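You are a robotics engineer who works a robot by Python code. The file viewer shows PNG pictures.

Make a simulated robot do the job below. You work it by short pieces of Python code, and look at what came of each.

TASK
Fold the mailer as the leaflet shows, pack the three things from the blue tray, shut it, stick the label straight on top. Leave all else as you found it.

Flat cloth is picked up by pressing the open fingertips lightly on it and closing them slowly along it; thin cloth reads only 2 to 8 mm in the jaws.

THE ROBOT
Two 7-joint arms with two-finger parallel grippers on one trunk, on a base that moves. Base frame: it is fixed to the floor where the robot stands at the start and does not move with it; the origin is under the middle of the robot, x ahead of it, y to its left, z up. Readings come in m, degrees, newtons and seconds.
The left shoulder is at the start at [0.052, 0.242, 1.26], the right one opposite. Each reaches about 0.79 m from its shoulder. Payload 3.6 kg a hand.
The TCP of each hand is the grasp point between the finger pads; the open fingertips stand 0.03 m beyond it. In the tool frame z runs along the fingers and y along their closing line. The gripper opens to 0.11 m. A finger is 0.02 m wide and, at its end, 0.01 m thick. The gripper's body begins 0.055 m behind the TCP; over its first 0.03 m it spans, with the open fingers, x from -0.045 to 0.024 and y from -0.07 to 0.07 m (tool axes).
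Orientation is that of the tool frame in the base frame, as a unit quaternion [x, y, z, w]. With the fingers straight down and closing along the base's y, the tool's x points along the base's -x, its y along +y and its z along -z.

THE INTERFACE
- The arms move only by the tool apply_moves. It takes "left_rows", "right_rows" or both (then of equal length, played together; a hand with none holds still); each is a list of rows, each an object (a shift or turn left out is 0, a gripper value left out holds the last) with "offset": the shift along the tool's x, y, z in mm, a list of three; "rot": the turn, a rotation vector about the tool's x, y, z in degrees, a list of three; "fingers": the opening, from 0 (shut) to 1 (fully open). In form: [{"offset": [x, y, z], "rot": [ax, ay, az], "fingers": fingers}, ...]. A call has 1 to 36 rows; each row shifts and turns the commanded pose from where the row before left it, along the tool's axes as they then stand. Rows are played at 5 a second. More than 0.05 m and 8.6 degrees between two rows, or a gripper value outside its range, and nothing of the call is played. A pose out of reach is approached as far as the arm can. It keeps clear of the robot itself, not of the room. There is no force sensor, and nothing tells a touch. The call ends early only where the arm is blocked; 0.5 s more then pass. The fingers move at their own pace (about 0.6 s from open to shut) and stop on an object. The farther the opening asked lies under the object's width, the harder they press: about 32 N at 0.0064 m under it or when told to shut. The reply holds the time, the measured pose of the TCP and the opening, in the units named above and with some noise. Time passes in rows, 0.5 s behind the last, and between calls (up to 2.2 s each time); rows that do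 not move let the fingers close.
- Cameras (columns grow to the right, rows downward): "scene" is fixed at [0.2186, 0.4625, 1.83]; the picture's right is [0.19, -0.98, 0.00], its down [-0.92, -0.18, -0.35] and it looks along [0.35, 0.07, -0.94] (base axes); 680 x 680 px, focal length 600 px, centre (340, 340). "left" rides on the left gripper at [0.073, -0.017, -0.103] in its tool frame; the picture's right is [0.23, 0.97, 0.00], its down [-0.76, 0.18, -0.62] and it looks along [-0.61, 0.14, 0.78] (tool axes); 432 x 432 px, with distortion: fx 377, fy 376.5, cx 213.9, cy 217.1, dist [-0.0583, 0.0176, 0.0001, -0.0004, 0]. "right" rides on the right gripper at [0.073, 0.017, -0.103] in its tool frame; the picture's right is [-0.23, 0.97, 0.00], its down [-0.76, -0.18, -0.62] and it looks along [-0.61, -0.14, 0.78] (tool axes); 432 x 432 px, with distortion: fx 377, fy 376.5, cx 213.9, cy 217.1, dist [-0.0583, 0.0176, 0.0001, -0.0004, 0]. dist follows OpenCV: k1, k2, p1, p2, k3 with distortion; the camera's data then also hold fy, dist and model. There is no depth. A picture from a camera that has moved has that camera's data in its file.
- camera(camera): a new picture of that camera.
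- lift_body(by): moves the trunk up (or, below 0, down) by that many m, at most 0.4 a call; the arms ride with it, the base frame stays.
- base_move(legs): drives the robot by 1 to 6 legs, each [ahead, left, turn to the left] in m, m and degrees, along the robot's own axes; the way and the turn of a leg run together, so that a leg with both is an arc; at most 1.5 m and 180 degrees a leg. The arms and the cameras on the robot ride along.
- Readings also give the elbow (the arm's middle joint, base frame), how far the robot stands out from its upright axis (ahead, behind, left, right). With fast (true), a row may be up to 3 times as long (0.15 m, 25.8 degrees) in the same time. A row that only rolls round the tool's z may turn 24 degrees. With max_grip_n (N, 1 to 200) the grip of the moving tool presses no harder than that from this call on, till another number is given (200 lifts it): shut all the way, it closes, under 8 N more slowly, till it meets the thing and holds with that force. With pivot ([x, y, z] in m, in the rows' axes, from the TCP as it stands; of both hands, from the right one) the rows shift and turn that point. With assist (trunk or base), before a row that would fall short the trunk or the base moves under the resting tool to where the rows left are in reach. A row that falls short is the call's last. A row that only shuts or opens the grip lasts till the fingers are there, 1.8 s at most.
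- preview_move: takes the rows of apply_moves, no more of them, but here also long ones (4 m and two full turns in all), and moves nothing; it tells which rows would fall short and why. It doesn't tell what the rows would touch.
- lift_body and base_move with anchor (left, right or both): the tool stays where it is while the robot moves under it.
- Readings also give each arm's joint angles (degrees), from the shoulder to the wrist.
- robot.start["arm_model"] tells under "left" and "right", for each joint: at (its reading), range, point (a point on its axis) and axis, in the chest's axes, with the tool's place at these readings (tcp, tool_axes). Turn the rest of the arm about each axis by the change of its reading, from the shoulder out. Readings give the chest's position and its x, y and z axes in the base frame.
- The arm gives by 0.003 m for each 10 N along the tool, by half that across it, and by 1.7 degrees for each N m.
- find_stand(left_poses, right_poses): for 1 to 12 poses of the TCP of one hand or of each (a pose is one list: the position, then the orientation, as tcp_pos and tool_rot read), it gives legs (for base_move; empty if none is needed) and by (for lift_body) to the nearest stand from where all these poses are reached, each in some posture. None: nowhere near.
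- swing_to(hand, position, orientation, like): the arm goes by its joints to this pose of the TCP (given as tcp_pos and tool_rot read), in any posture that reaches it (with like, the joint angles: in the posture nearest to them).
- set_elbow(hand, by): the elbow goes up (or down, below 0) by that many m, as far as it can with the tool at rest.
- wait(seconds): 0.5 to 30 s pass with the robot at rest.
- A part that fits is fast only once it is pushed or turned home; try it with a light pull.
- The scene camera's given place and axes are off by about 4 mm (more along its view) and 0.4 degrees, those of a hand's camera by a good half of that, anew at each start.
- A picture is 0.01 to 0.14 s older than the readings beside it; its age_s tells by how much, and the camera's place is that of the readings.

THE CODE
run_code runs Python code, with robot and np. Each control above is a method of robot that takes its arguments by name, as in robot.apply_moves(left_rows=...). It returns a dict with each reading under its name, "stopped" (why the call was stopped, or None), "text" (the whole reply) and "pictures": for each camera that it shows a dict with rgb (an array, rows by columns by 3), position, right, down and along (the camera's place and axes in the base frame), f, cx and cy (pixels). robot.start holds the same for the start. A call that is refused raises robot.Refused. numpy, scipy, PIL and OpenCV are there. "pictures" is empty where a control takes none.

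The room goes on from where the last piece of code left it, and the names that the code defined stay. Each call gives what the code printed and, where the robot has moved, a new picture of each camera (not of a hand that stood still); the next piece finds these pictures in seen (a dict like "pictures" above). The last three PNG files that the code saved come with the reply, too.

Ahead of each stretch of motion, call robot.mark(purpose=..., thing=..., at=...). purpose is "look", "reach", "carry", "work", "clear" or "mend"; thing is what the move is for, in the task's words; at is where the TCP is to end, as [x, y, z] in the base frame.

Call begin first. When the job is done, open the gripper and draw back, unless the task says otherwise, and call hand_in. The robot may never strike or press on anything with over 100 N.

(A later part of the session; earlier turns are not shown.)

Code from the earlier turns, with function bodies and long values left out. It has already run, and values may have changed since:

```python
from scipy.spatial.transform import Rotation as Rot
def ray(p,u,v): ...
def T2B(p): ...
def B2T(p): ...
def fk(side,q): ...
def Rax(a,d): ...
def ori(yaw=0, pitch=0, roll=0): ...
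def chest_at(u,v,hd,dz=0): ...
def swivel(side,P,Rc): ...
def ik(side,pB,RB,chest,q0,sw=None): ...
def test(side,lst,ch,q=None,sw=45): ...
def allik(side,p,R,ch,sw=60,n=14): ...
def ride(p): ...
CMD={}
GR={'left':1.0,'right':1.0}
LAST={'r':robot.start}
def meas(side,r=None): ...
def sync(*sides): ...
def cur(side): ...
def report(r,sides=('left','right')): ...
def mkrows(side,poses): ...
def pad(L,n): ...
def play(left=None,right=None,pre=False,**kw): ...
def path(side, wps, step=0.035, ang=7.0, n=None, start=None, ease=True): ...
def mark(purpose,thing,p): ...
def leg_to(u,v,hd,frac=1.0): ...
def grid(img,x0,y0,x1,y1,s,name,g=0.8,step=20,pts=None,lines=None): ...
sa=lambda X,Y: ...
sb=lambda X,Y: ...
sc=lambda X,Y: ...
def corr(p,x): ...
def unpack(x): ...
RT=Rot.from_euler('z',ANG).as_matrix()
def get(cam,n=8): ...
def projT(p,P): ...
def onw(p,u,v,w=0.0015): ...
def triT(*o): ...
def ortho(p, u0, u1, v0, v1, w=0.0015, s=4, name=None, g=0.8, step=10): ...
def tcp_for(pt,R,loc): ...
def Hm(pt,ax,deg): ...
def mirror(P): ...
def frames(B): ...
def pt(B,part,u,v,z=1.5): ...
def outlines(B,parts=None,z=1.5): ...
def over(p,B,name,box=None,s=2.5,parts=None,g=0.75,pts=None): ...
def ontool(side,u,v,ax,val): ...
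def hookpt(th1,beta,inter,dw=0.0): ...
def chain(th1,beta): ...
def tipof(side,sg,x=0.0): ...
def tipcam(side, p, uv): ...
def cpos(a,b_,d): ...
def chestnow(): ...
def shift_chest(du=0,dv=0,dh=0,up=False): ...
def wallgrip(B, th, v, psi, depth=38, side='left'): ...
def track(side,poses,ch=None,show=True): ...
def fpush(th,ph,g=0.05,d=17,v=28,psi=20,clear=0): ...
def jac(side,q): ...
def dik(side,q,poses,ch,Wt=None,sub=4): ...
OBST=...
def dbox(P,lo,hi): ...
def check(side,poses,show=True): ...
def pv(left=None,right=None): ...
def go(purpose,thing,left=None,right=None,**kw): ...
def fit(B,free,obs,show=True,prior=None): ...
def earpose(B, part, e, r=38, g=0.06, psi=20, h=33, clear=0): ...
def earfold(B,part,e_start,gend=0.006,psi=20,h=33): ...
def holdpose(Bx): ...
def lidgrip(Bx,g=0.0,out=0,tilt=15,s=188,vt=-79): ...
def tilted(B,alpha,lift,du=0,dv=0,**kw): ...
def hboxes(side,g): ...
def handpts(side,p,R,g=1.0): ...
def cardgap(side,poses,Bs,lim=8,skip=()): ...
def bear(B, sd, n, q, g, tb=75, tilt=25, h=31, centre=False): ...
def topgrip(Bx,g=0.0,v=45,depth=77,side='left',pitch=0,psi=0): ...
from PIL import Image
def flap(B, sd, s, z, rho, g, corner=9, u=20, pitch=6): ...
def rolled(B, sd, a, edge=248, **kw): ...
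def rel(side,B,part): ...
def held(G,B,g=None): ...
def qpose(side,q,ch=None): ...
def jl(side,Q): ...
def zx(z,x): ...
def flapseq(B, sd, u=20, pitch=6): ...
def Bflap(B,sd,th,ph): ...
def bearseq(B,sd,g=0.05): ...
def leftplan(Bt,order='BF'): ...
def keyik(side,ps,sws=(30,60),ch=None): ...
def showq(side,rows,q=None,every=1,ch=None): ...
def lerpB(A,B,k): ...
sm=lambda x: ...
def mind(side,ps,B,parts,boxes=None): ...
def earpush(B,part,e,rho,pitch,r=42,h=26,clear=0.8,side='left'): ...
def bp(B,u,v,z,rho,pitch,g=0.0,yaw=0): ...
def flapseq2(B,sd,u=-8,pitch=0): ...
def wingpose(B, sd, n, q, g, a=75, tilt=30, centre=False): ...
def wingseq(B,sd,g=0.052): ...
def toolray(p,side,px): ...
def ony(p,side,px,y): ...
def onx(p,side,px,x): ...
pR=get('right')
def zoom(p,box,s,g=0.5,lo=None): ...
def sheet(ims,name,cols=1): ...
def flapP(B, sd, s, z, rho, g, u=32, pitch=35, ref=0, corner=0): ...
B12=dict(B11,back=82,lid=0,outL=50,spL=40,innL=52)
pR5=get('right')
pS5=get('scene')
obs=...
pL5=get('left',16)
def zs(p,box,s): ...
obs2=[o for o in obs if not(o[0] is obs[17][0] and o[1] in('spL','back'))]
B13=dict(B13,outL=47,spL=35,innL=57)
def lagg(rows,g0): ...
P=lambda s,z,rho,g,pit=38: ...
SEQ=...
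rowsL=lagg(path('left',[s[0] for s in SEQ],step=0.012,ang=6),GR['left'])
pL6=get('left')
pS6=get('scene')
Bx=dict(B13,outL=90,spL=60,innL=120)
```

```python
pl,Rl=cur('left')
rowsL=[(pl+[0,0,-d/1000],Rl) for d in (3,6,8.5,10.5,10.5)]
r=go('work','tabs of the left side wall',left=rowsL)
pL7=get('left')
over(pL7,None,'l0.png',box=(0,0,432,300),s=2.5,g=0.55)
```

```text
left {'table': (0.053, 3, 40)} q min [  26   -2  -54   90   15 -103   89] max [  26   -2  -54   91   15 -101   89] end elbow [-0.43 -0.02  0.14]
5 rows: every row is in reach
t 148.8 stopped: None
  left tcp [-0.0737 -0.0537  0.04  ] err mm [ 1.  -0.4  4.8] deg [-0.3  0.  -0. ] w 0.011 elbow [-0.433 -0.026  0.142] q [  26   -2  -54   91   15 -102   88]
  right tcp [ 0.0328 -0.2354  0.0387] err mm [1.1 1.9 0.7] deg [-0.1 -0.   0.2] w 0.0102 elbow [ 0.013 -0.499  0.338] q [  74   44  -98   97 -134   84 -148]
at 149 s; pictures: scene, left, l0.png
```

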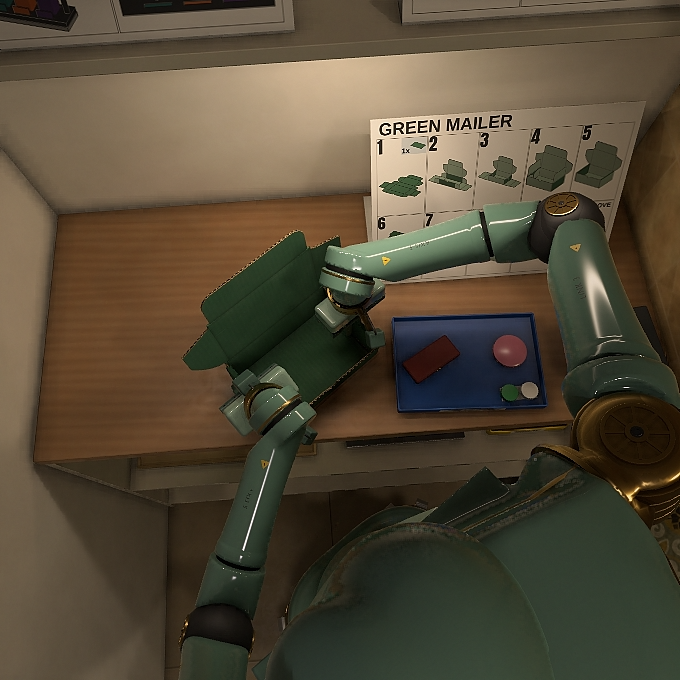

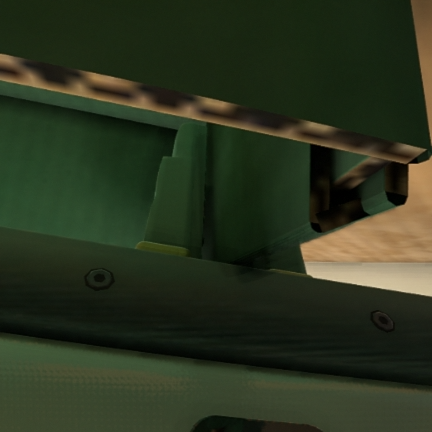

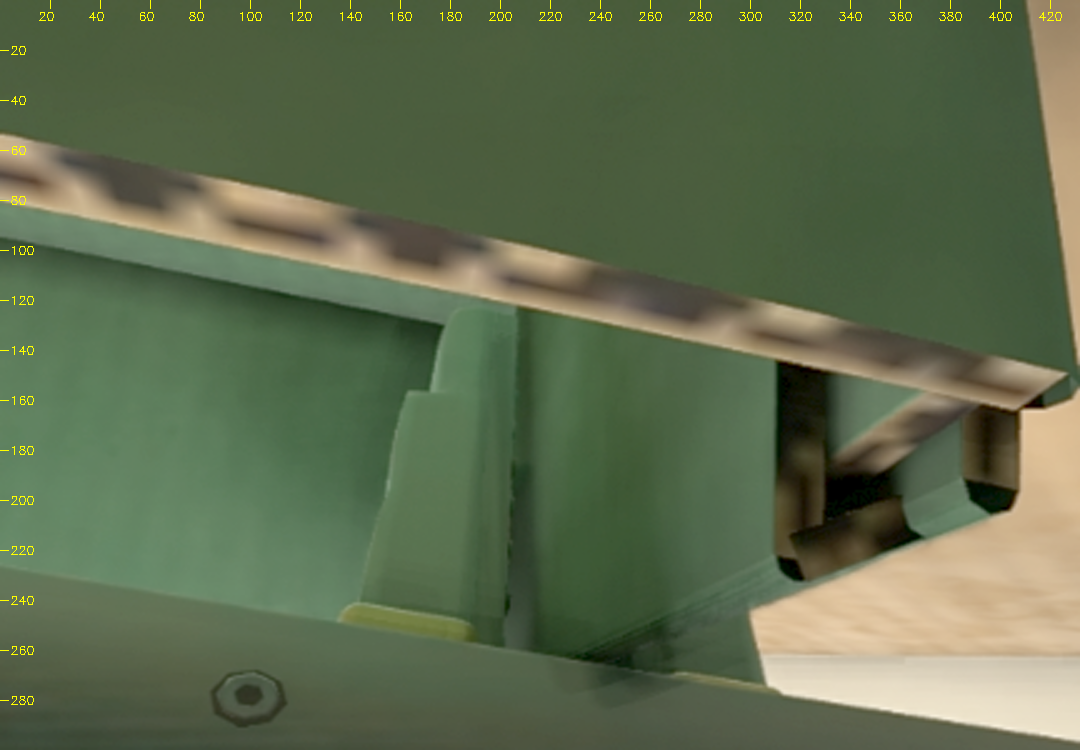

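```python
B14=dict(B13,outL=90,spL=57,innL=123); Bo=dict(B14,outR=47,spR=32,innR=62)
ch=chestnow(); pr,Rr=cur('right')
upR=bp(B14,-8,-108,135,4,0,0.3)
rows1=[(pr+[0,0,0.003],Rr,0.3)]; rows1+=path('right',[bp(B14,0,-105,60,0,0,0.4),upR],start=rows1[0]); q1=showq('right',rows1,every=9)
top=bp(B14,70,-75,300,12,0,0.0)
for nm,ps in (('top',top),('tuck',bp(B14,112,-55,232,12,0,0.0)),('front',bp(B14,-95,0,45,20,10,0.0)),('pre',flapP(B14,-1,152,34,48,96,u=36,pitch=36,ref=1)),('press',flapP(B14,-1,109.3,10,0,10,u=36,pitch=38,ref=1))):
    print(nm,ps[0].round(3)); keyik('right',ps,sws=(60,90))
```

```text
0 [ 0.032 -0.237  0.041] [  74.   45.  -98.   98. -134.   84. -148.] sw 95 E [ 0.01 -0.5   0.34]
6 [ 0.03  -0.243  0.164] [  87.   53.  -93.  109. -124.   95. -155.] sw 92 E [ 0.02 -0.54  0.4 ]
top [ 0.074 -0.173  0.328]
    sw 60 [([82, 36, -53, 88, 141, -142, 101], -0.45)]
    sw 90 [([106, 42, -90, 88, 141, -108, 78], -0.48), ([105, 42, -90, 88, -108, 108, -171], -0.48)]
tuck [ 0.095 -0.131  0.26 ]
    sw 60 [([77, 29, -56, 76, 124, -129, 85], -0.42)]
    sw 90 [([97, 34, -90, 76, 132, -101, 70], -0.44), ([99, 34, -93, 77, -107, 99, -172], -0.44)]
front [-0.104 -0.22   0.072]
    sw 60 [([27, 46, -51, 127, 77, -92, 83], -0.58), ([31, 48, -56, 127, -156, 89, -148], -0.58)]
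    sw 90 [([66, 54, -96, 127, 71, -66, 92], -0.56), ([66, 54, -96, 127, -145, 65, -123], -0.56), ([48, 53, -76, 127, 74, -77, 88], -0.57)]
pre [ 0.077 -0.247  0.088]
    sw 60 [([8, 47, -16, 102, 96, -50, 29], -0.63)]
    sw 90 [([32, 65, -56, 102, 109, -22, 19], -0.64), ([55, 69, -85, 102, -54, 11, 172], -0.64), ([30, 65, -53, 102, -83, 23, -172], -0.65)]
press [ 0.053 -0.218  0.038]
    sw 60 [([24, 43, -47, 111, 36, -77, 73], -0.57)]
    sw 90 [([57, 52, -90, 111, 35, -69, 98], -0.56)]
at 149 s; pictures: none, as the robot has not moved
```

```python
def jpath(side,qa,qb,n=20,g=0.0): return [qpose(side,qa+(qb-qa)*k)+(g,) for k in np.linspace(0,1,n+1)]
def armpts(side,q,ch=None):
    ch=ch or chestnow(); P=np.array([B2T(x) for x in fk(side,q)[2]@ch[1].T+ch[0]]); return np.vstack([np.linspace(P[1],P[3],6),np.linspace(P[3],P[5],6)[1:],np.linspace(P[5],qpose(side,q,ch)[0],5)[1:]])
AL_=armpts('left',np.array(LAST['r']['left_joint angles']))
for zs_ in (135,220):
  st=bp(B14,-8,-125,zs_,10,0,0.3); qa=dik('right',LAST['r']['right_joint angles'],path('right',[upR,st]),ch)[-1][0]
  for nm,ps in (('top',bp(B14,60,-75,295,12,0,0.0)),('hi',bp(B14,0,-90,290,20,10,0.0))):
    qb=ik('right',T2B(ps[0]),RT@ps[1],ch,np.array([90,40,-70,88,130,-115,85.]),80)[0]; J=jpath('right',qa,qb); Pp=np.array([j[0] for j in J])
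    dl=[np.linalg.norm(np.cross(p-Pp[0],Pp[-1]-Pp[0]))/np.linalg.norm(Pp[-1]-Pp[0]) for p in Pp]
    print(zs_,nm,qa.round(0),qb.round(0),'off line',max(dl).__round__(2),'min w',Pp[:,2].min().round(3),'to left arm',min(np.linalg.norm(armpts('right',qa+(qb-qa)*k)[:,None]-AL_[None],axis=2).min() for k in np.linspace(0,1,21)).round(2))
    print(Pp[::2].round(2).tolist()); cardgap('right',J,Bo,lim=40)
```

```text
135 top [  84.   58.  -91.  108. -118.   90. -161.] [  96.   43.  -76.   91.  139. -117.   86.] off line 0.13 min w 0.163 to left arm 0.18
[[0.04, -0.26, 0.16], [0.01, -0.19, 0.21], [0.0, -0.12, 0.28], [0.03, -0.08, 0.35], [0.08, -0.06, 0.41], [0.15, -0.06, 0.43], [0.19, -0.08, 0.41], [0.2, -0.1, 0.37], [0.17, -0.12, 0.33], [0.12, -0.15, 0.32], [0.07, -0.18, 0.32]]
   right ('box', 'tuck') [(2, 34.1), (3, 34.5)]
   right ('f+', 'tuck') [(4, 30.3), (19, 39.0)]
   right ('f-', 'tuck') [(4, 34.7), (19, 38.8)]
135 hi [  84.   58.  -91.  108. -118.   90. -161.] [ 90.  61. -72. 115. 129. -98.  79.] off line 0.15 min w 0.163 to left arm 0.17
[[0.04, -0.26, 0.16], [0.0, -0.2, 0.21], [-0.02, -0.15, 0.27], [-0.0, -0.11, 0.35], [0.03, -0.1, 0.4], [0.08, -0.1, 0.43], [0.13, -0.12, 0.43], [0.14, -0.14, 0.39], [0.13, -0.16, 0.35], [0.08, -0.2, 0.32], [0.03, -0.23, 0.32]]
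220 top [  95.   59.  -88.  110. -114.  101. -164.] [  96.   43.  -76.   91.  139. -117.   86.] off line 0.1 min w 0.248 to left arm 0.21
[[0.04, -0.26, 0.25], [0.01, -0.19, 0.28], [-0.01, -0.13, 0.35], [0.01, -0.09, 0.42], [0.06, -0.07, 0.48], [0.12, -0.06, 0.49], [0.17, -0.07, 0.47], [0.19, -0.09, 0.41], [0.17, -0.12, 0.36], [0.12, -0.15, 0.33], [0.07, -0.18, 0.32]]
220 hi [  95.   59.  -88.  110. -114.  101. -164.] [ 90.  61. -72. 115. 129. -98.  79.] off line 0.14 min w 0.248 to left arm 0.2
[[0.04, -0.26, 0.25], [-0.0, -0.2, 0.28], [-0.03, -0.16, 0.34], [-0.03, -0.12, 0.41], [0.01, -0.11, 0.47], [0.06, -0.1, 0.49], [0.11, -0.11, 0.48], [0.13, -0.13, 0.43], [0.12, -0.16, 0.38], [0.08, -0.19, 0.34], [0.03, -0.23, 0.32]]
at 149 s; pictures: none, as the robot has not moved
```

```python
pl,Rl=cur('left'); pr,Rr=cur('right')
st=bp(B14,-8,-122,180,8,0,0.2)
rows1=[(pr+[0,0,0.001],Rr,0.3)]; rows1+=path('right',[bp(B14,0,-105,60,0,0,0.42),bp(B14,-5,-112,125,4,0,0.42),st],start=rows1[0],step=0.04)
rowsL=pad([(pl+[0,0,0.003],Rl),(pl+[0,0,0.006],Rl)],len(rows1))
r=go('mend','right side wall of the mailer',left=rowsL,right=rows1,max_grip_n=200)
pS=get('scene'); over(pS,Bo,'s.png',box=(130,200,430,500),s=3)
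top=bp(B14,60,-70,300,12,0,0.0); qa=np.array(LAST['r']['right_joint angles']); ch=chestnow()
qb=ik('right',T2B(top[0]),RT@top[1],ch,np.array([90,40,-70,88,130,-115,85.]),80)[0]; print(qb.round(0)); cardgap('right',jpath('right',qa,qb,g=0.2),Bo,lim=50)
```

```text
left {'table': (0.056, 0, 40)} q min [  26   -3  -54   90   15 -102   89] max [  26   -2  -54   91   15 -102   89] end elbow [-0.43 -0.03  0.14]
right {'leaf1': (0.052, 0, 12), 'leaf2': (0.056, 1, 12)} q min [  74   45  -98   98 -134   84 -161] max [  91   58  -90  110 -118   97 -148] end elbow [ 0.01 -0.56  0.41]
7 rows: every row is in reach
t 150.7 stopped: None
  left tcp [-0.0745 -0.0528  0.0432] err mm [0.2 0.4 2. ] deg [ 0.1  0.  -0.1] w 0.0108 elbow [-0.435 -0.026  0.143] q [  26   -3  -54   91   15 -102   88]
  right tcp [ 0.0408 -0.2533  0.2064] err mm [ 0.8  2.4 -1.9] deg [0.  0.  0.2] w 0.0222 elbow [ 0.014 -0.559  0.415] q [  91   57  -91  110 -117   97 -161]
[  97.   42.  -76.   91.  140. -118.   87.]
   right ('f+', 'tuck') [(19, 48.6)]
   right ('f-', 'tuck') [(19, 44.9)]
at 151 s; pictures: scene, right, s.png
```

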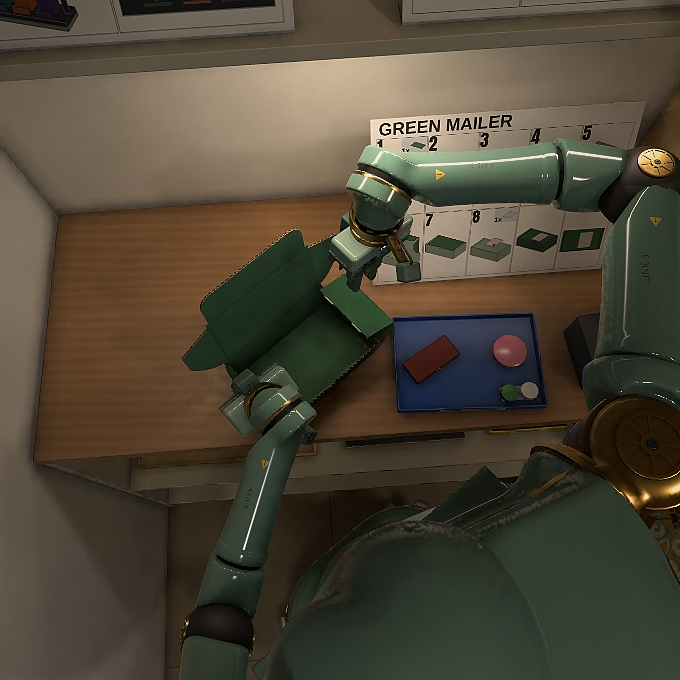

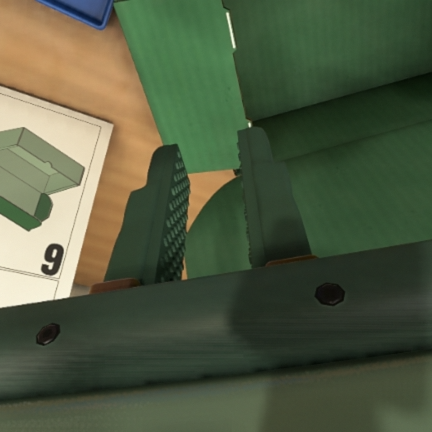

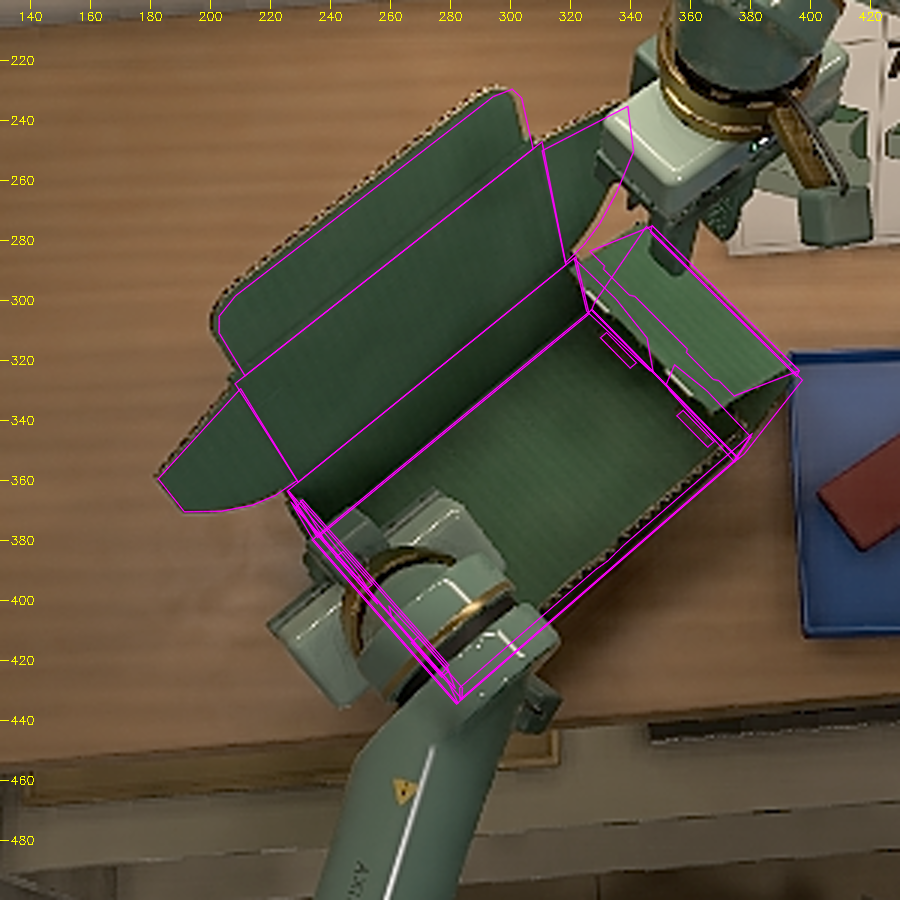

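```python
def swing(side,ps,like,purpose,thing):
    mark(purpose,thing,ps[0]); RB=RT@ps[1]
    r=robot.swing_to(hand=side,position=[float(x) for x in T2B(ps[0])],orientation=[float(x) for x in Rot.from_matrix(RB).as_quat()],like=[float(x) for x in like])
    LAST['r']=r; CMD[side]=(T2B(ps[0]),RB); report(r); print(r['text'][:300]); return r
top=bp(B14,85,-65,290,12,0,0.0)
qb=ik('right',T2B(top[0]),RT@top[1],ch,np.array([90,40,-70,88,130,-115,85.]),80)[0]; print(qb.round(0)); cardgap('right',jpath('right',qa,qb,g=0.2),Bo,lim=40)
r=swing('right',top,qb,'mend','back wall of the mailer')
pS=get('scene'); pR=get('right'); over(pS,Bo,'s.png',box=(130,170,430,470),s=3); over(pR,Bo,'r.png',box=(0,0,432,432),s=2)
```

```text
[  96.   38.  -77.   84.  137. -117.   83.]
   right ('f-', 'tuck') [(19, 39.8), (20, 37.6)]
Traceback (most recent call last):
  File "code122", line 7, in <module>
    r=swing('right',top,qb,'mend','back wall of the mailer')
  File "code122", line 3, in swing
    r=robot.swing_to(hand=side,position=[float(x) for x in T2B(ps[0])],orientation=[float(x) for x in Rot.from_matrix(RB).as_quat()],like=[float(x) for x in like])
Refused: it found no way there; nothing moved
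at 151 s; pictures: scene
```

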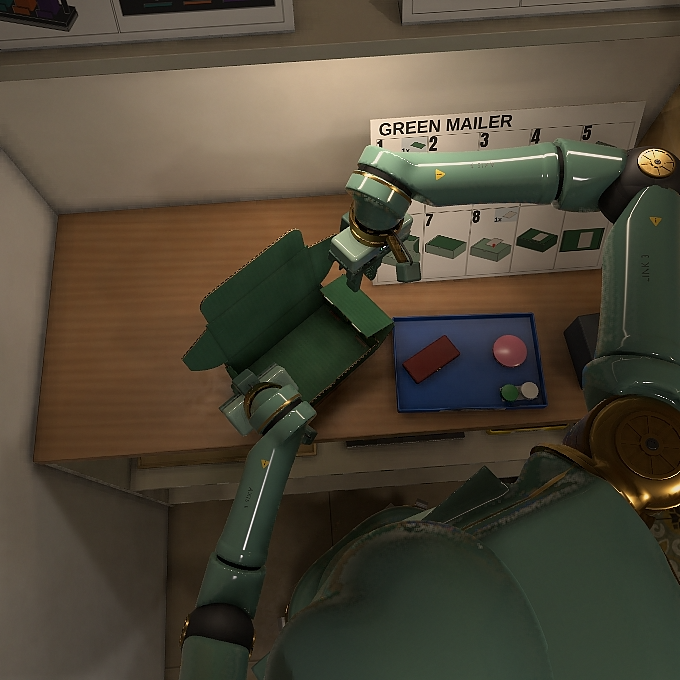

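```python
done=False
for ps in (bp(B14,70,-70,300,30,5,0.2),bp(B14,30,-90,300,35,10,0.2),bp(B14,0,-110,290,35,15,0.2),bp(B14,-30,-130,260,35,20,0.2),bp(B14,-30,-130,200,35,20,0.2)):
    for sw in (88,):
        qb,e,P_,s=ik('right',T2B(ps[0]),RT@ps[1],ch,np.array([85,50,-80,100,120,-80,70.]),sw); J=jpath('right',qa,qb,g=0.2); Pp=np.array([j[0] for j in J])
        dl=max(np.linalg.norm(np.cross(p-Pp[0],Pp[-1]-Pp[0]))/np.linalg.norm(Pp[-1]-Pp[0]) for p in Pp); gap=min(mind('right',j,Bo,['tuck','lid','wingR','innR']) for j in J)
        print(ps[0].round(3),qb.round(0),round(e,2),'off',round(dl,2),'gap',round(gap),'elbow',B2T(P_[3]).round(2),'u max',Pp[:,0].max().round(2))
        if gap<25 or e>0.5 or B2T(P_[3])[1]<-0.68: continue
        try: r=swing('right',ps,qb,'mend','back wall of the mailer'); done=True
        except robot.Refused as ex: print('  refused',ex)
        if done: break
    if done: break
if done:
    pS=get('scene'); pR=get('right'); over(pS,Bo,'s.png',box=(130,170,430,470),s=3); over(pR,Bo,'r.png',box=(0,0,432,432),s=2)
```

```text
[ 0.075 -0.177  0.325] [102.  51. -88.  91. 142. -89.  61.] 0.0 off 0.1 gap 43 elbow [ 0.02 -0.53  0.45] u max 0.19
t 156.0 stopped: None
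  left tcp [-0.0745 -0.0529  0.0433] err mm [0.2 0.3 2.1] deg [-0.  -0.  -0.1] w 0.0107 elbow [-0.433 -0.023  0.146] q [  26   -2  -54   91   16 -103   89]
  right tcp [ 0.0757 -0.1765  0.3256] err mm [1.  0.4 1. ] deg [ 0.2 -0.2 -0.2] w 0.0222 elbow [ 0.021 -0.535  0.45 ] q [101  51 -87  92 141 -89  61]
clock: 156.0
left_tcp_pos: [0.4587, 0.6783, 0.8747]
left_tool_rot: [-0.422, 0.846, 0.15, 0.289]
left_width: 0.0107
left_joint angles: [26.5, -2.2, -54.4, 90.8, 15.8, -102.6, 89.3]
left_elbow: [0.1054, 0.6113, 0.9778]
right_tcp_pos: [0.6365, 0.5995, 1.157]
right_tool_rot: [-0.442, 0.858, 0.252, -0.07
at 156 s; pictures: scene, right, s.png, r.png
```

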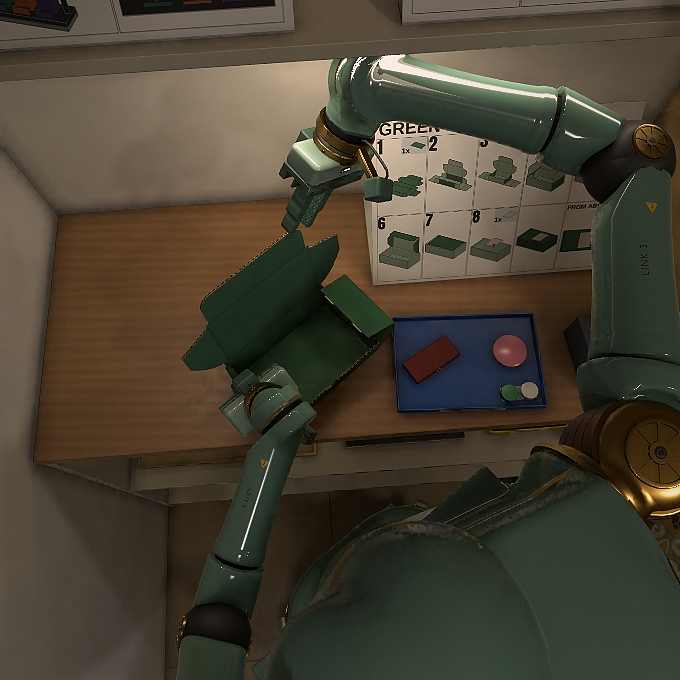

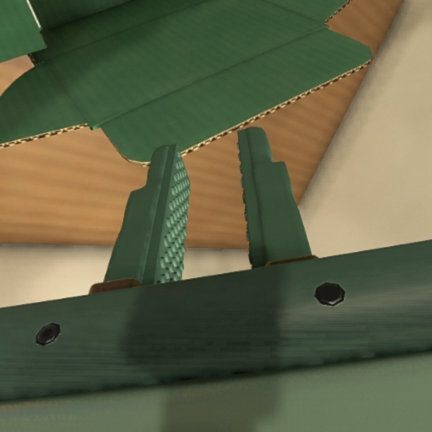

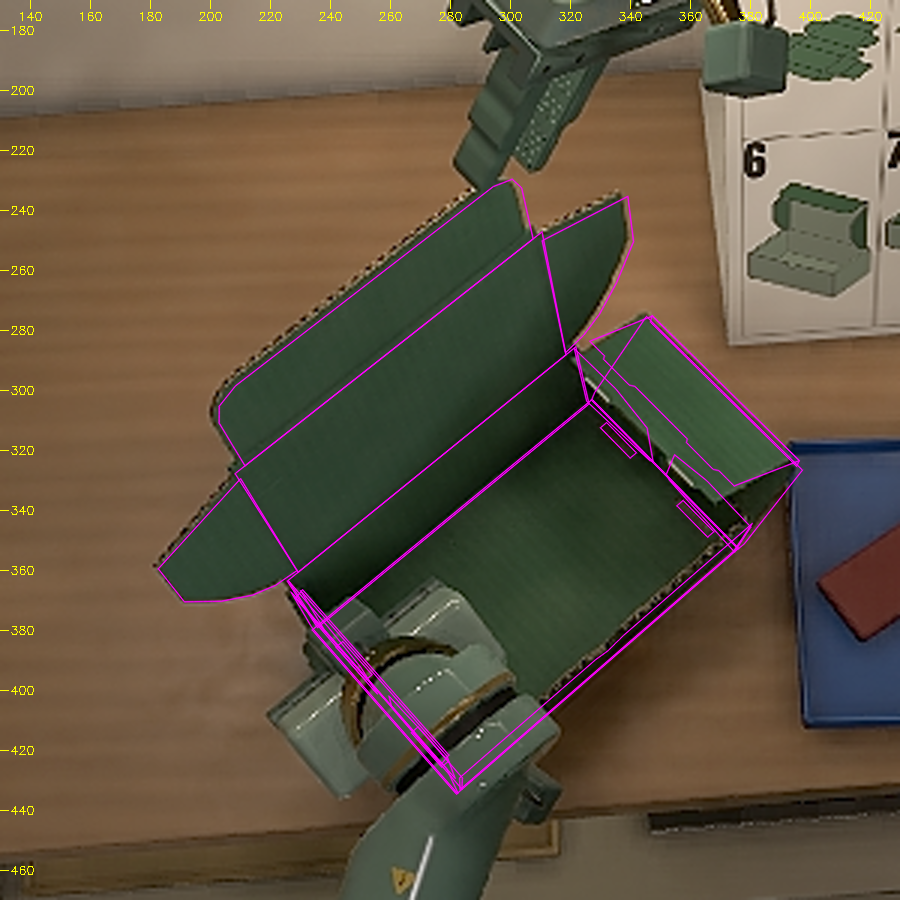

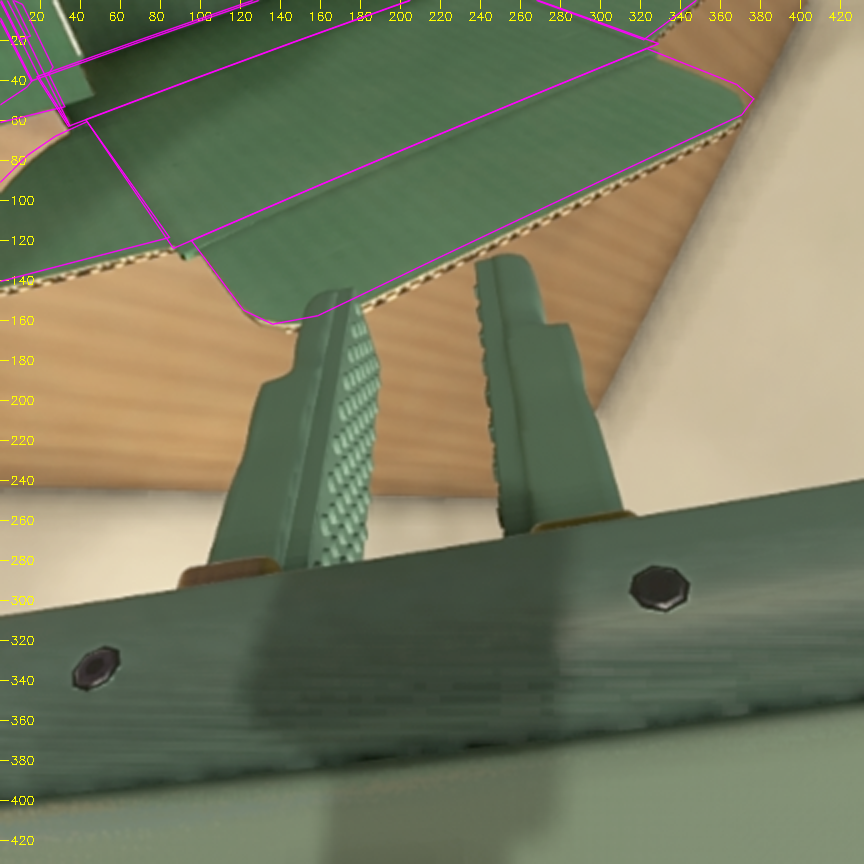

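```python
over(pS,None,'s.png',box=(240,0,480,200),s=4,g=0.6)
for px in ((345,58),(345,40),(100,73)):
    o,d=ray(pS,*px); o=B2T(o); d=RT.T@d; print(px,'cam',o.round(3),[(u_,round(float(o[2]+d[2]*(u_-o[0])/d[0]),3)) for u_ in (0.0,0.05,0.1,0.15,0.2,0.31)])
q=np.array(LAST['r']['right_joint angles']); ch=chestnow(); print(np.array([B2T(x) for x in fk('right',q)[2]@ch[1].T+ch[0]]).round(3))
sheet([Image.fromarray(globals()[k]['rgb'].astype(np.uint8)).resize((300,300)) for k in ('AL','AR','PL1','PR1','PL2','PR2','PL3','PR3')],'a.png',4)
```

```text
(345, 58) cam [-0.36  -0.193  0.991] [(0.0, 0.64), (0.05, 0.591), (0.1, 0.542), (0.15, 0.493), (0.2, 0.445), (0.31, 0.337)]
(345, 40) cam [-0.36  -0.193  0.991] [(0.0, 0.656), (0.05, 0.61), (0.1, 0.563), (0.15, 0.517), (0.2, 0.471), (0.31, 0.368)]
(100, 73) cam [-0.36  -0.193  0.991] [(0.0, 0.64), (0.05, 0.592), (0.1, 0.543), (0.15, 0.494), (0.2, 0.446), (0.31, 0.339)]
[[-0.325 -0.411  0.429]
 [-0.287 -0.467  0.429]
 [-0.198 -0.495  0.435]
 [ 0.019 -0.531  0.452]
 [ 0.07  -0.45   0.465]
 [ 0.12  -0.262  0.489]
 [ 0.107 -0.238  0.441]]
at 156 s; pictures: s.png, a.png
```

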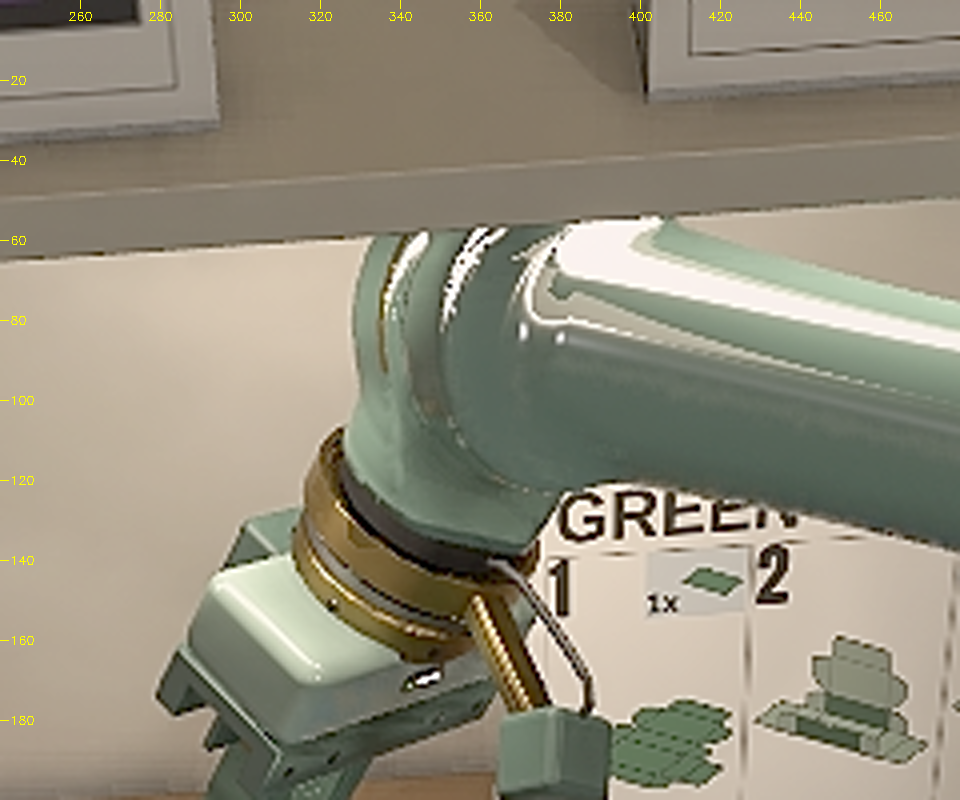

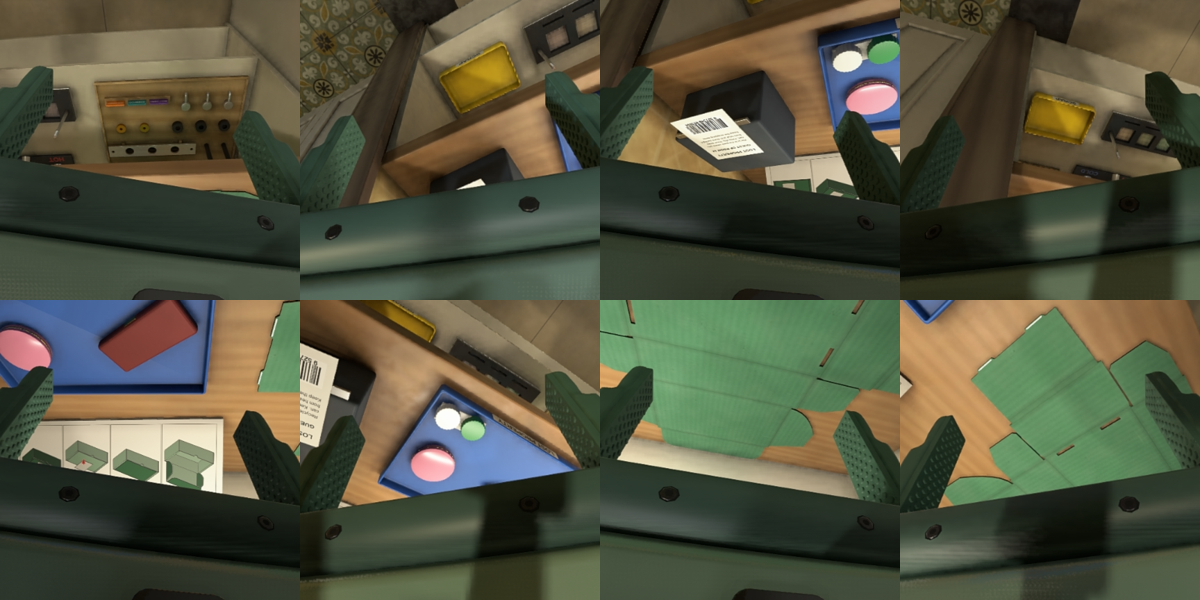

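```python
OBST['shelf']=([0.02,-1,0.555],[0.31,1,0.75])
Bo=dict(B14,outR=53,spR=35,innR=70,back=81.8)
rowsR=path('right',[bp(B14,106,-58,272,27,0,0.05),bp(B14,116,-45,238,25,-3,0.0),bp(B14,95,-42,234,25,-3,0.0),bp(B14,69.5,-42,234,25,-3,0.0)],step=0.022)
cardgap('right',rowsR,Bo,lim=6); 
import contextlib,io
def goo(purpose,thing,minc=0.008,**kw):
    D={k:kw.pop(k) for k in ('left','right') if k in kw}; n=max(len(v) for v in D.values()); ok=all(check(s,v)>minc for s,v in D.items())
    t=robot.preview_move(**{s+'_rows':mkrows(s,pad(v,n)[:36])[0] for s,v in D.items()})['text']; print(n,'rows:',t)
    if not(ok and 'every row' in t): print('NOT MOVED'); return None
    mark(purpose,thing,(kw.pop('at',None) or D.get('right') or D['left'])[-1][0]); return play(**D,**kw)
r=goo('work','back wall of the mailer',minc=-0.005,right=rowsR)
if r:
    pS=get('scene'); pL=get('left'); Bx=dict(Bo,back=89.5,lid=2.5); over(pS,Bx,'s.png',box=(130,170,430,470),s=3); over(pL,None,'l.png',box=(0,0,432,300),s=2.5,g=0.55)
```

```text
right ('f+', 'tuck') [(5, 0.0), (6, 4.4)]
   right ('f-', 'tuck') [(5, 0.0), (6, 4.2)]
   right ('F-', 'tuck') [(5, 2.2), (6, 5.6)]
right {'shelf': (0.004, 0, 10)} q min [ 97  35 -92  70 140 -95  59] max [101  49 -88  88 144 -90  64] end elbow [ 0.03 -0.48  0.44]
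8 rows: every row is in reach
t 158.2 stopped: None
  left tcp [-0.0745 -0.0529  0.0433] err mm [0.2 0.3 2.1] deg [-0.  -0.  -0.1] w 0.0107 elbow [-0.433 -0.023  0.146] q [  26   -2  -54   91   16 -103   89]
  right tcp [ 0.0589 -0.1505  0.2594] err mm [ 0.2  0.4 -0.5] deg [ 0.1 -0.  -0. ] w 0.0001 elbow [ 0.025 -0.484  0.432] q [ 96  43 -91  87 139 -90  65]
at 158 s; pictures: scene, right, s.png, l.png
```

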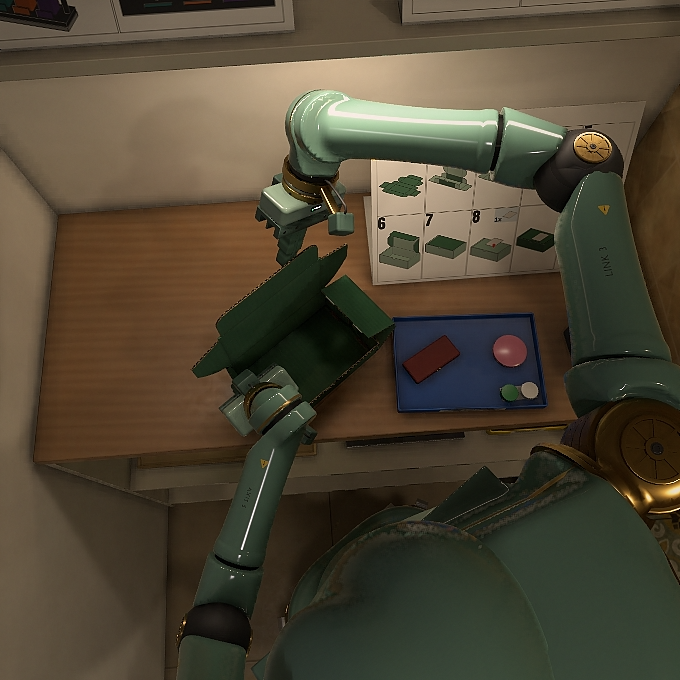

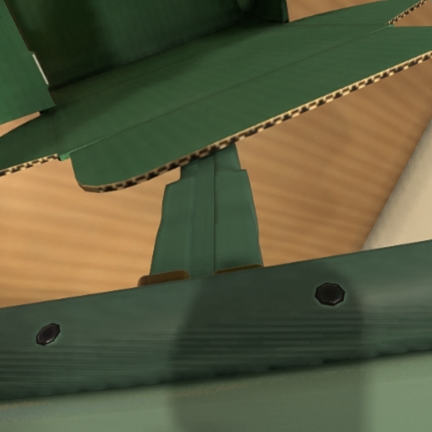

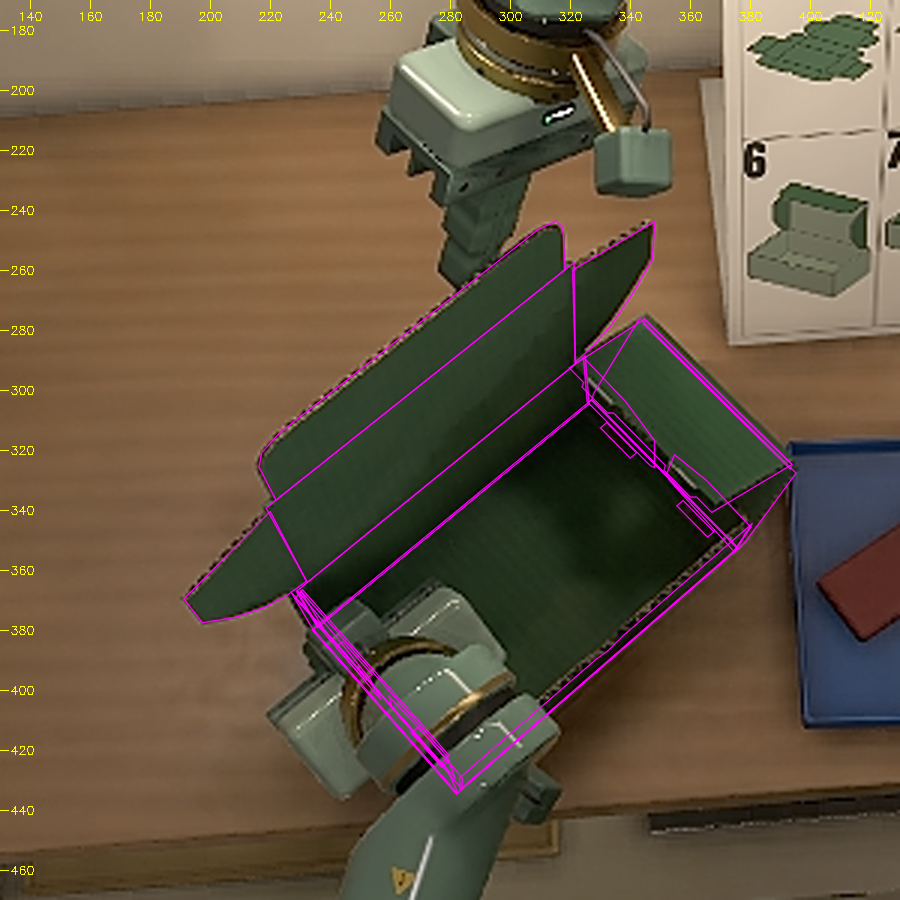

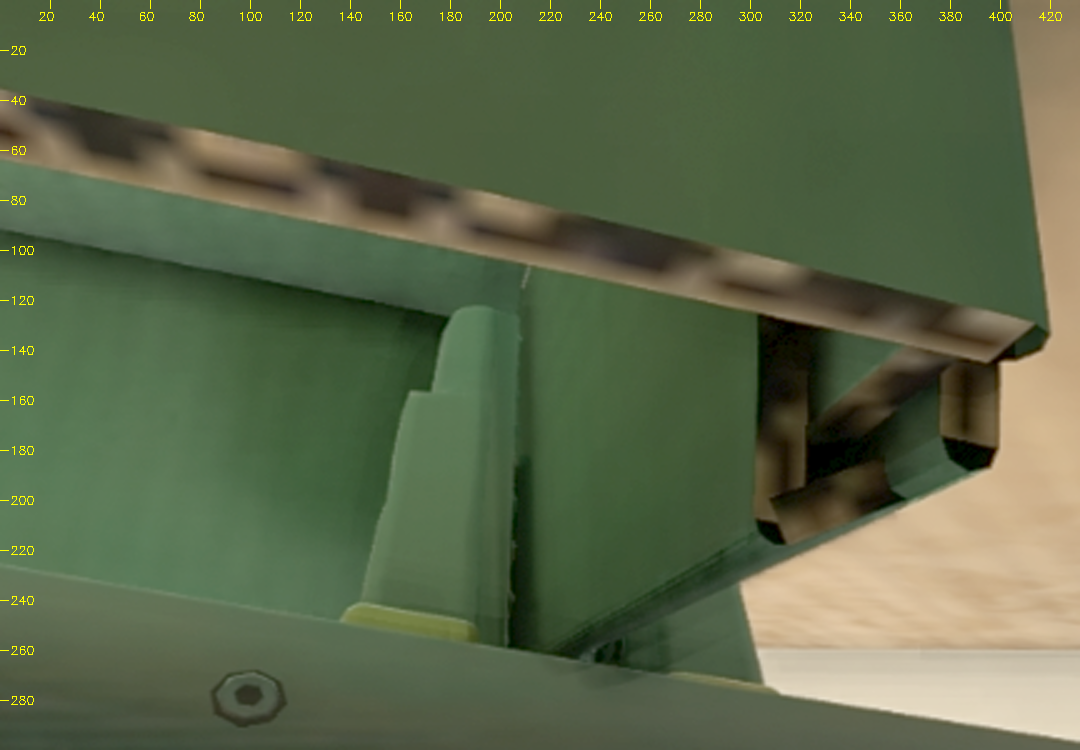

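```python
pl,Rl=cur('left')
r=goo('work','ears in the left side wall',left=[(pl,Rl,0.003/0.11)]*3,max_grip_n=9)
B15=dict(Bo,back=89,lid=1)
rowsR=path('right',[bp(B14,78,-44,245,26,-2,0.0),bp(B14,72,-48,268,27,2,0.0),bp(B14,20,-45,262,30,6,0.0),bp(B14,-75,-15,150,35,12,0.0),bp(B14,-97,2,62,35,14,0.0),bp(B14,-92,4,50,35,14,0.0)],step=0.04)
push=path('right',[bp(B14,-75,4,50,35,14,0.0)],start=rowsR[-1],n=4)
cardgap('right',rowsR,B15,lim=10); showq('right',rowsR+push,every=5)
if goo('reach','front wall of the mailer',minc=0.003,right=rowsR):
    pS=get('scene'); pR=get('right'); over(pS,B15,'s.png',box=(130,200,430,500),s=3); over(pR,B15,'r.png',box=(0,0,432,432),s=2)
    pL=get('left'); over(pL,None,'l.png',box=(0,0,432,300),s=2.5,g=0.55)
```

```text
left {'table': (0.059, 0, 40)} q min [  27   -2  -54   91   16 -102   89] max [  27   -2  -54   91   16 -102   89] end elbow [-0.43 -0.02  0.15]
3 rows: every row is in reach
t 159.1 stopped: None
  left tcp [-0.0743 -0.0532  0.0434] err mm [0.4 0.1 2.2] deg [-0.1 -0.3 -0.3] w 0.0089 elbow [-0.433 -0.02   0.148] q [  26   -2  -54   91   16 -102   89]
  right tcp [ 0.059  -0.1504  0.2592] err mm [ 0.3  0.5 -0.7] deg [ 0.1 -0.  -0. ] w 0.0001 elbow [ 0.025 -0.484  0.432] q [ 96  43 -91  87 139 -90  65]
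   right ('f+', 'tuck') [(0, 2.2)]
   right ('f-', 'tuck') [(0, 2.2)]
   right ('f-', 'front') [(10, 9.8)]
0 [ 0.066 -0.148  0.272] [ 97.  43. -90.  85. 140. -91.  63.] sw 90 E [ 0.03 -0.48  0.44]
5 [-0.049 -0.22   0.219] [ 85.  66. -90. 127. 111. -62.  66.] sw 91 E [-0.01 -0.61  0.4 ]
10 [-0.1   -0.221  0.073] [ 63.  61. -97. 124.  71. -40.  70.] sw 95 E [-0.02 -0.6   0.33]
14 [-0.087 -0.211  0.073] [ 64.  59. -97. 121.  75. -39.  67.] sw 95 E [-0.01 -0.59  0.33]
right {'tray': (0.046, 10, 16), 'shelf': (0.028, 1, 10)} q min [ 63  43 -97  85  71 -91  63] max [ 98  67 -87 131 140 -40  71] end elbow [-0.02 -0.6   0.33]
11 rows: every row is in reach
t 161.8 stopped: None
  left tcp [-0.075  -0.0534  0.0426] err mm [-0.4 -0.1  1.4] deg [-0.  -0.2 -0.3] w 0.0089 elbow [-0.434 -0.024  0.149] q [  26   -2  -55   91   16 -102   89]
  right tcp [-0.1002 -0.2214  0.0715] err mm [ 0.2 -0.  -1.1] deg [-0.1  0.  -0.2] w 0.0001 elbow [-0.019 -0.596  0.331] q [ 62  61 -96 124  70 -40  70]
at 162 s; pictures: scene, right, s.png, r.png, l.png
```

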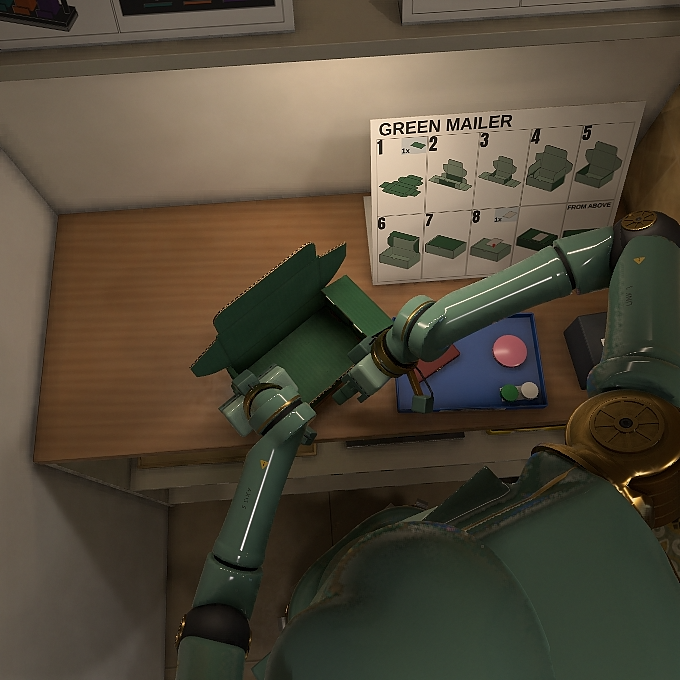

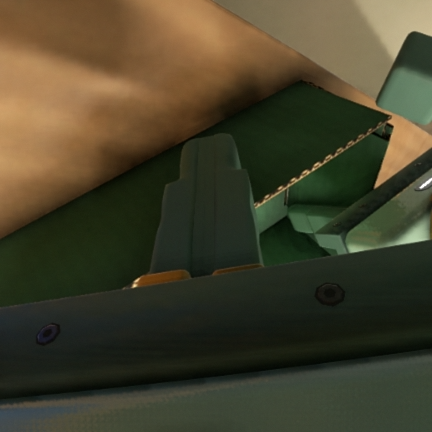

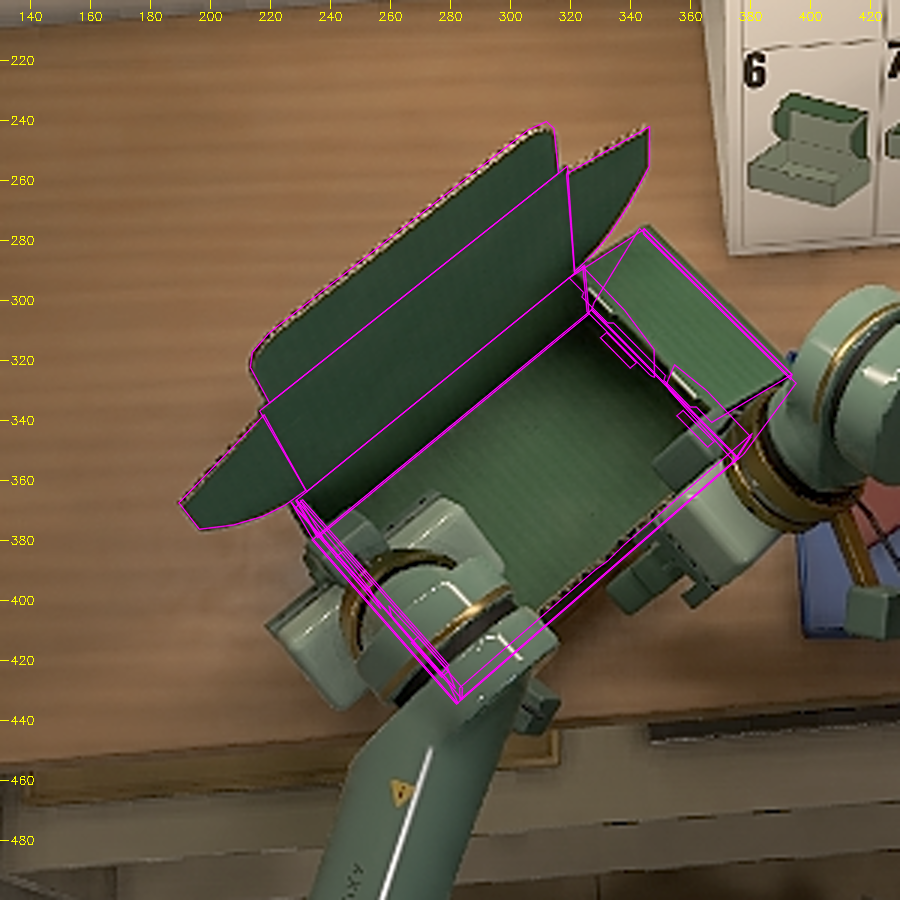

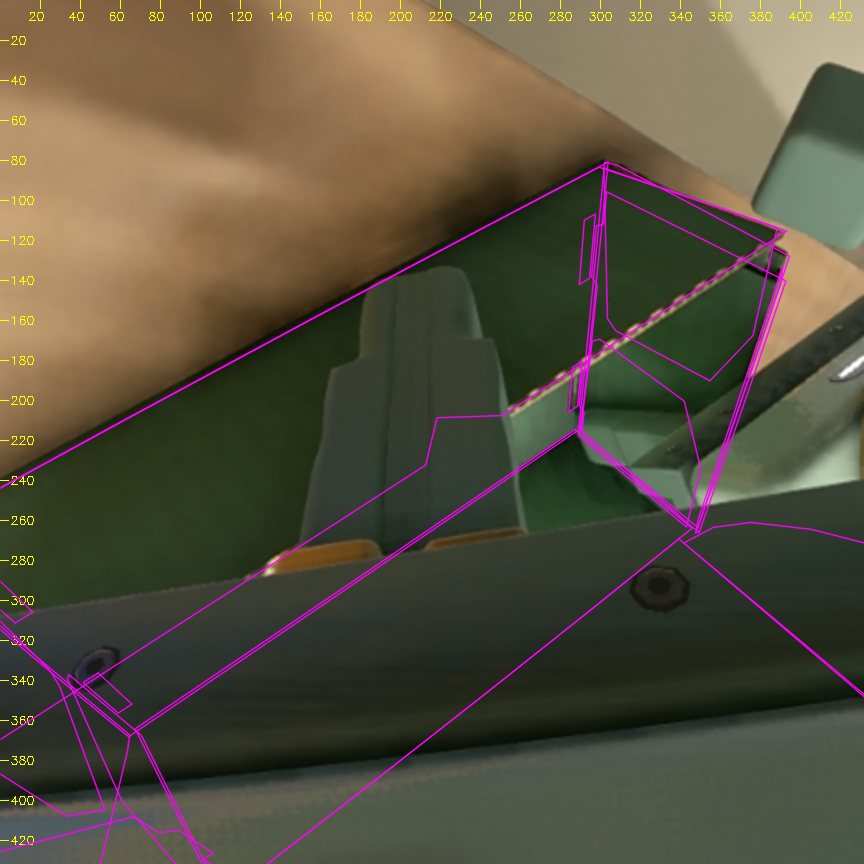

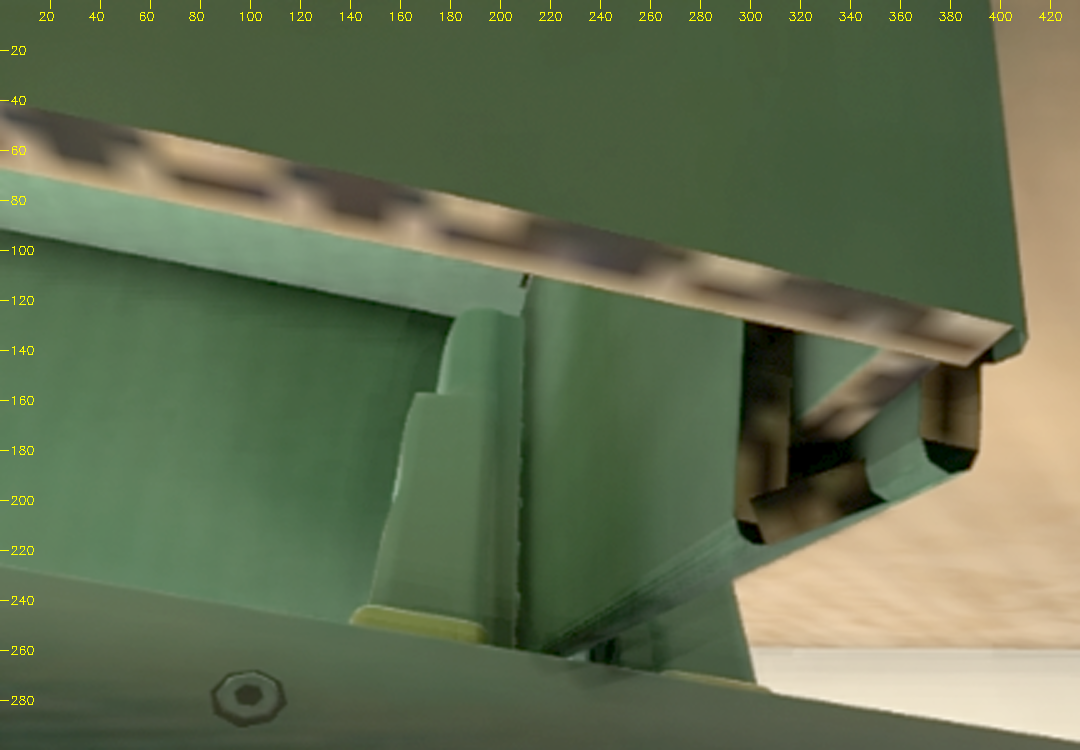

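```python
push=path('right',[bp(B14,-74.5,4,49,35,14,0.0)],n=4)
if goo('work','front wall of the mailer',right=push):
    Bx=dict(B15,front=89.5); pS=get('scene'); pR=get('right'); over(pS,Bx,'s.png',box=(130,200,430,500),s=3); over(pR,Bx,'r.png',box=(0,0,432,432),s=2)
    pL=get('left'); over(pL,None,'l.png',box=(0,0,432,300),s=2.5,g=0.55)
```

```text
right {'tray': (0.045, 1, 16)} q min [ 62  59 -96 121  71 -40  66] max [ 63  61 -96 123  75 -39  69] end elbow [-0.02 -0.59  0.33]
4 rows: every row is in reach
t 163.1 stopped: None
  left tcp [-0.0738 -0.0522  0.0417] err mm [0.9 1.1 0.5] deg [0.2 0.1 0.7] w 0.0091 elbow [-0.433 -0.024  0.147] q [  27   -2  -54   90   15 -103   90]
  right tcp [-0.088  -0.2126  0.0713] err mm [-1.4 -1.9 -0.3] deg [-0.2  0.3 -0. ] w 0.0001 elbow [-0.016 -0.585  0.334] q [ 63  59 -96 121  74 -40  67]
at 163 s; pictures: scene, right, s.png, r.png, l.png
```

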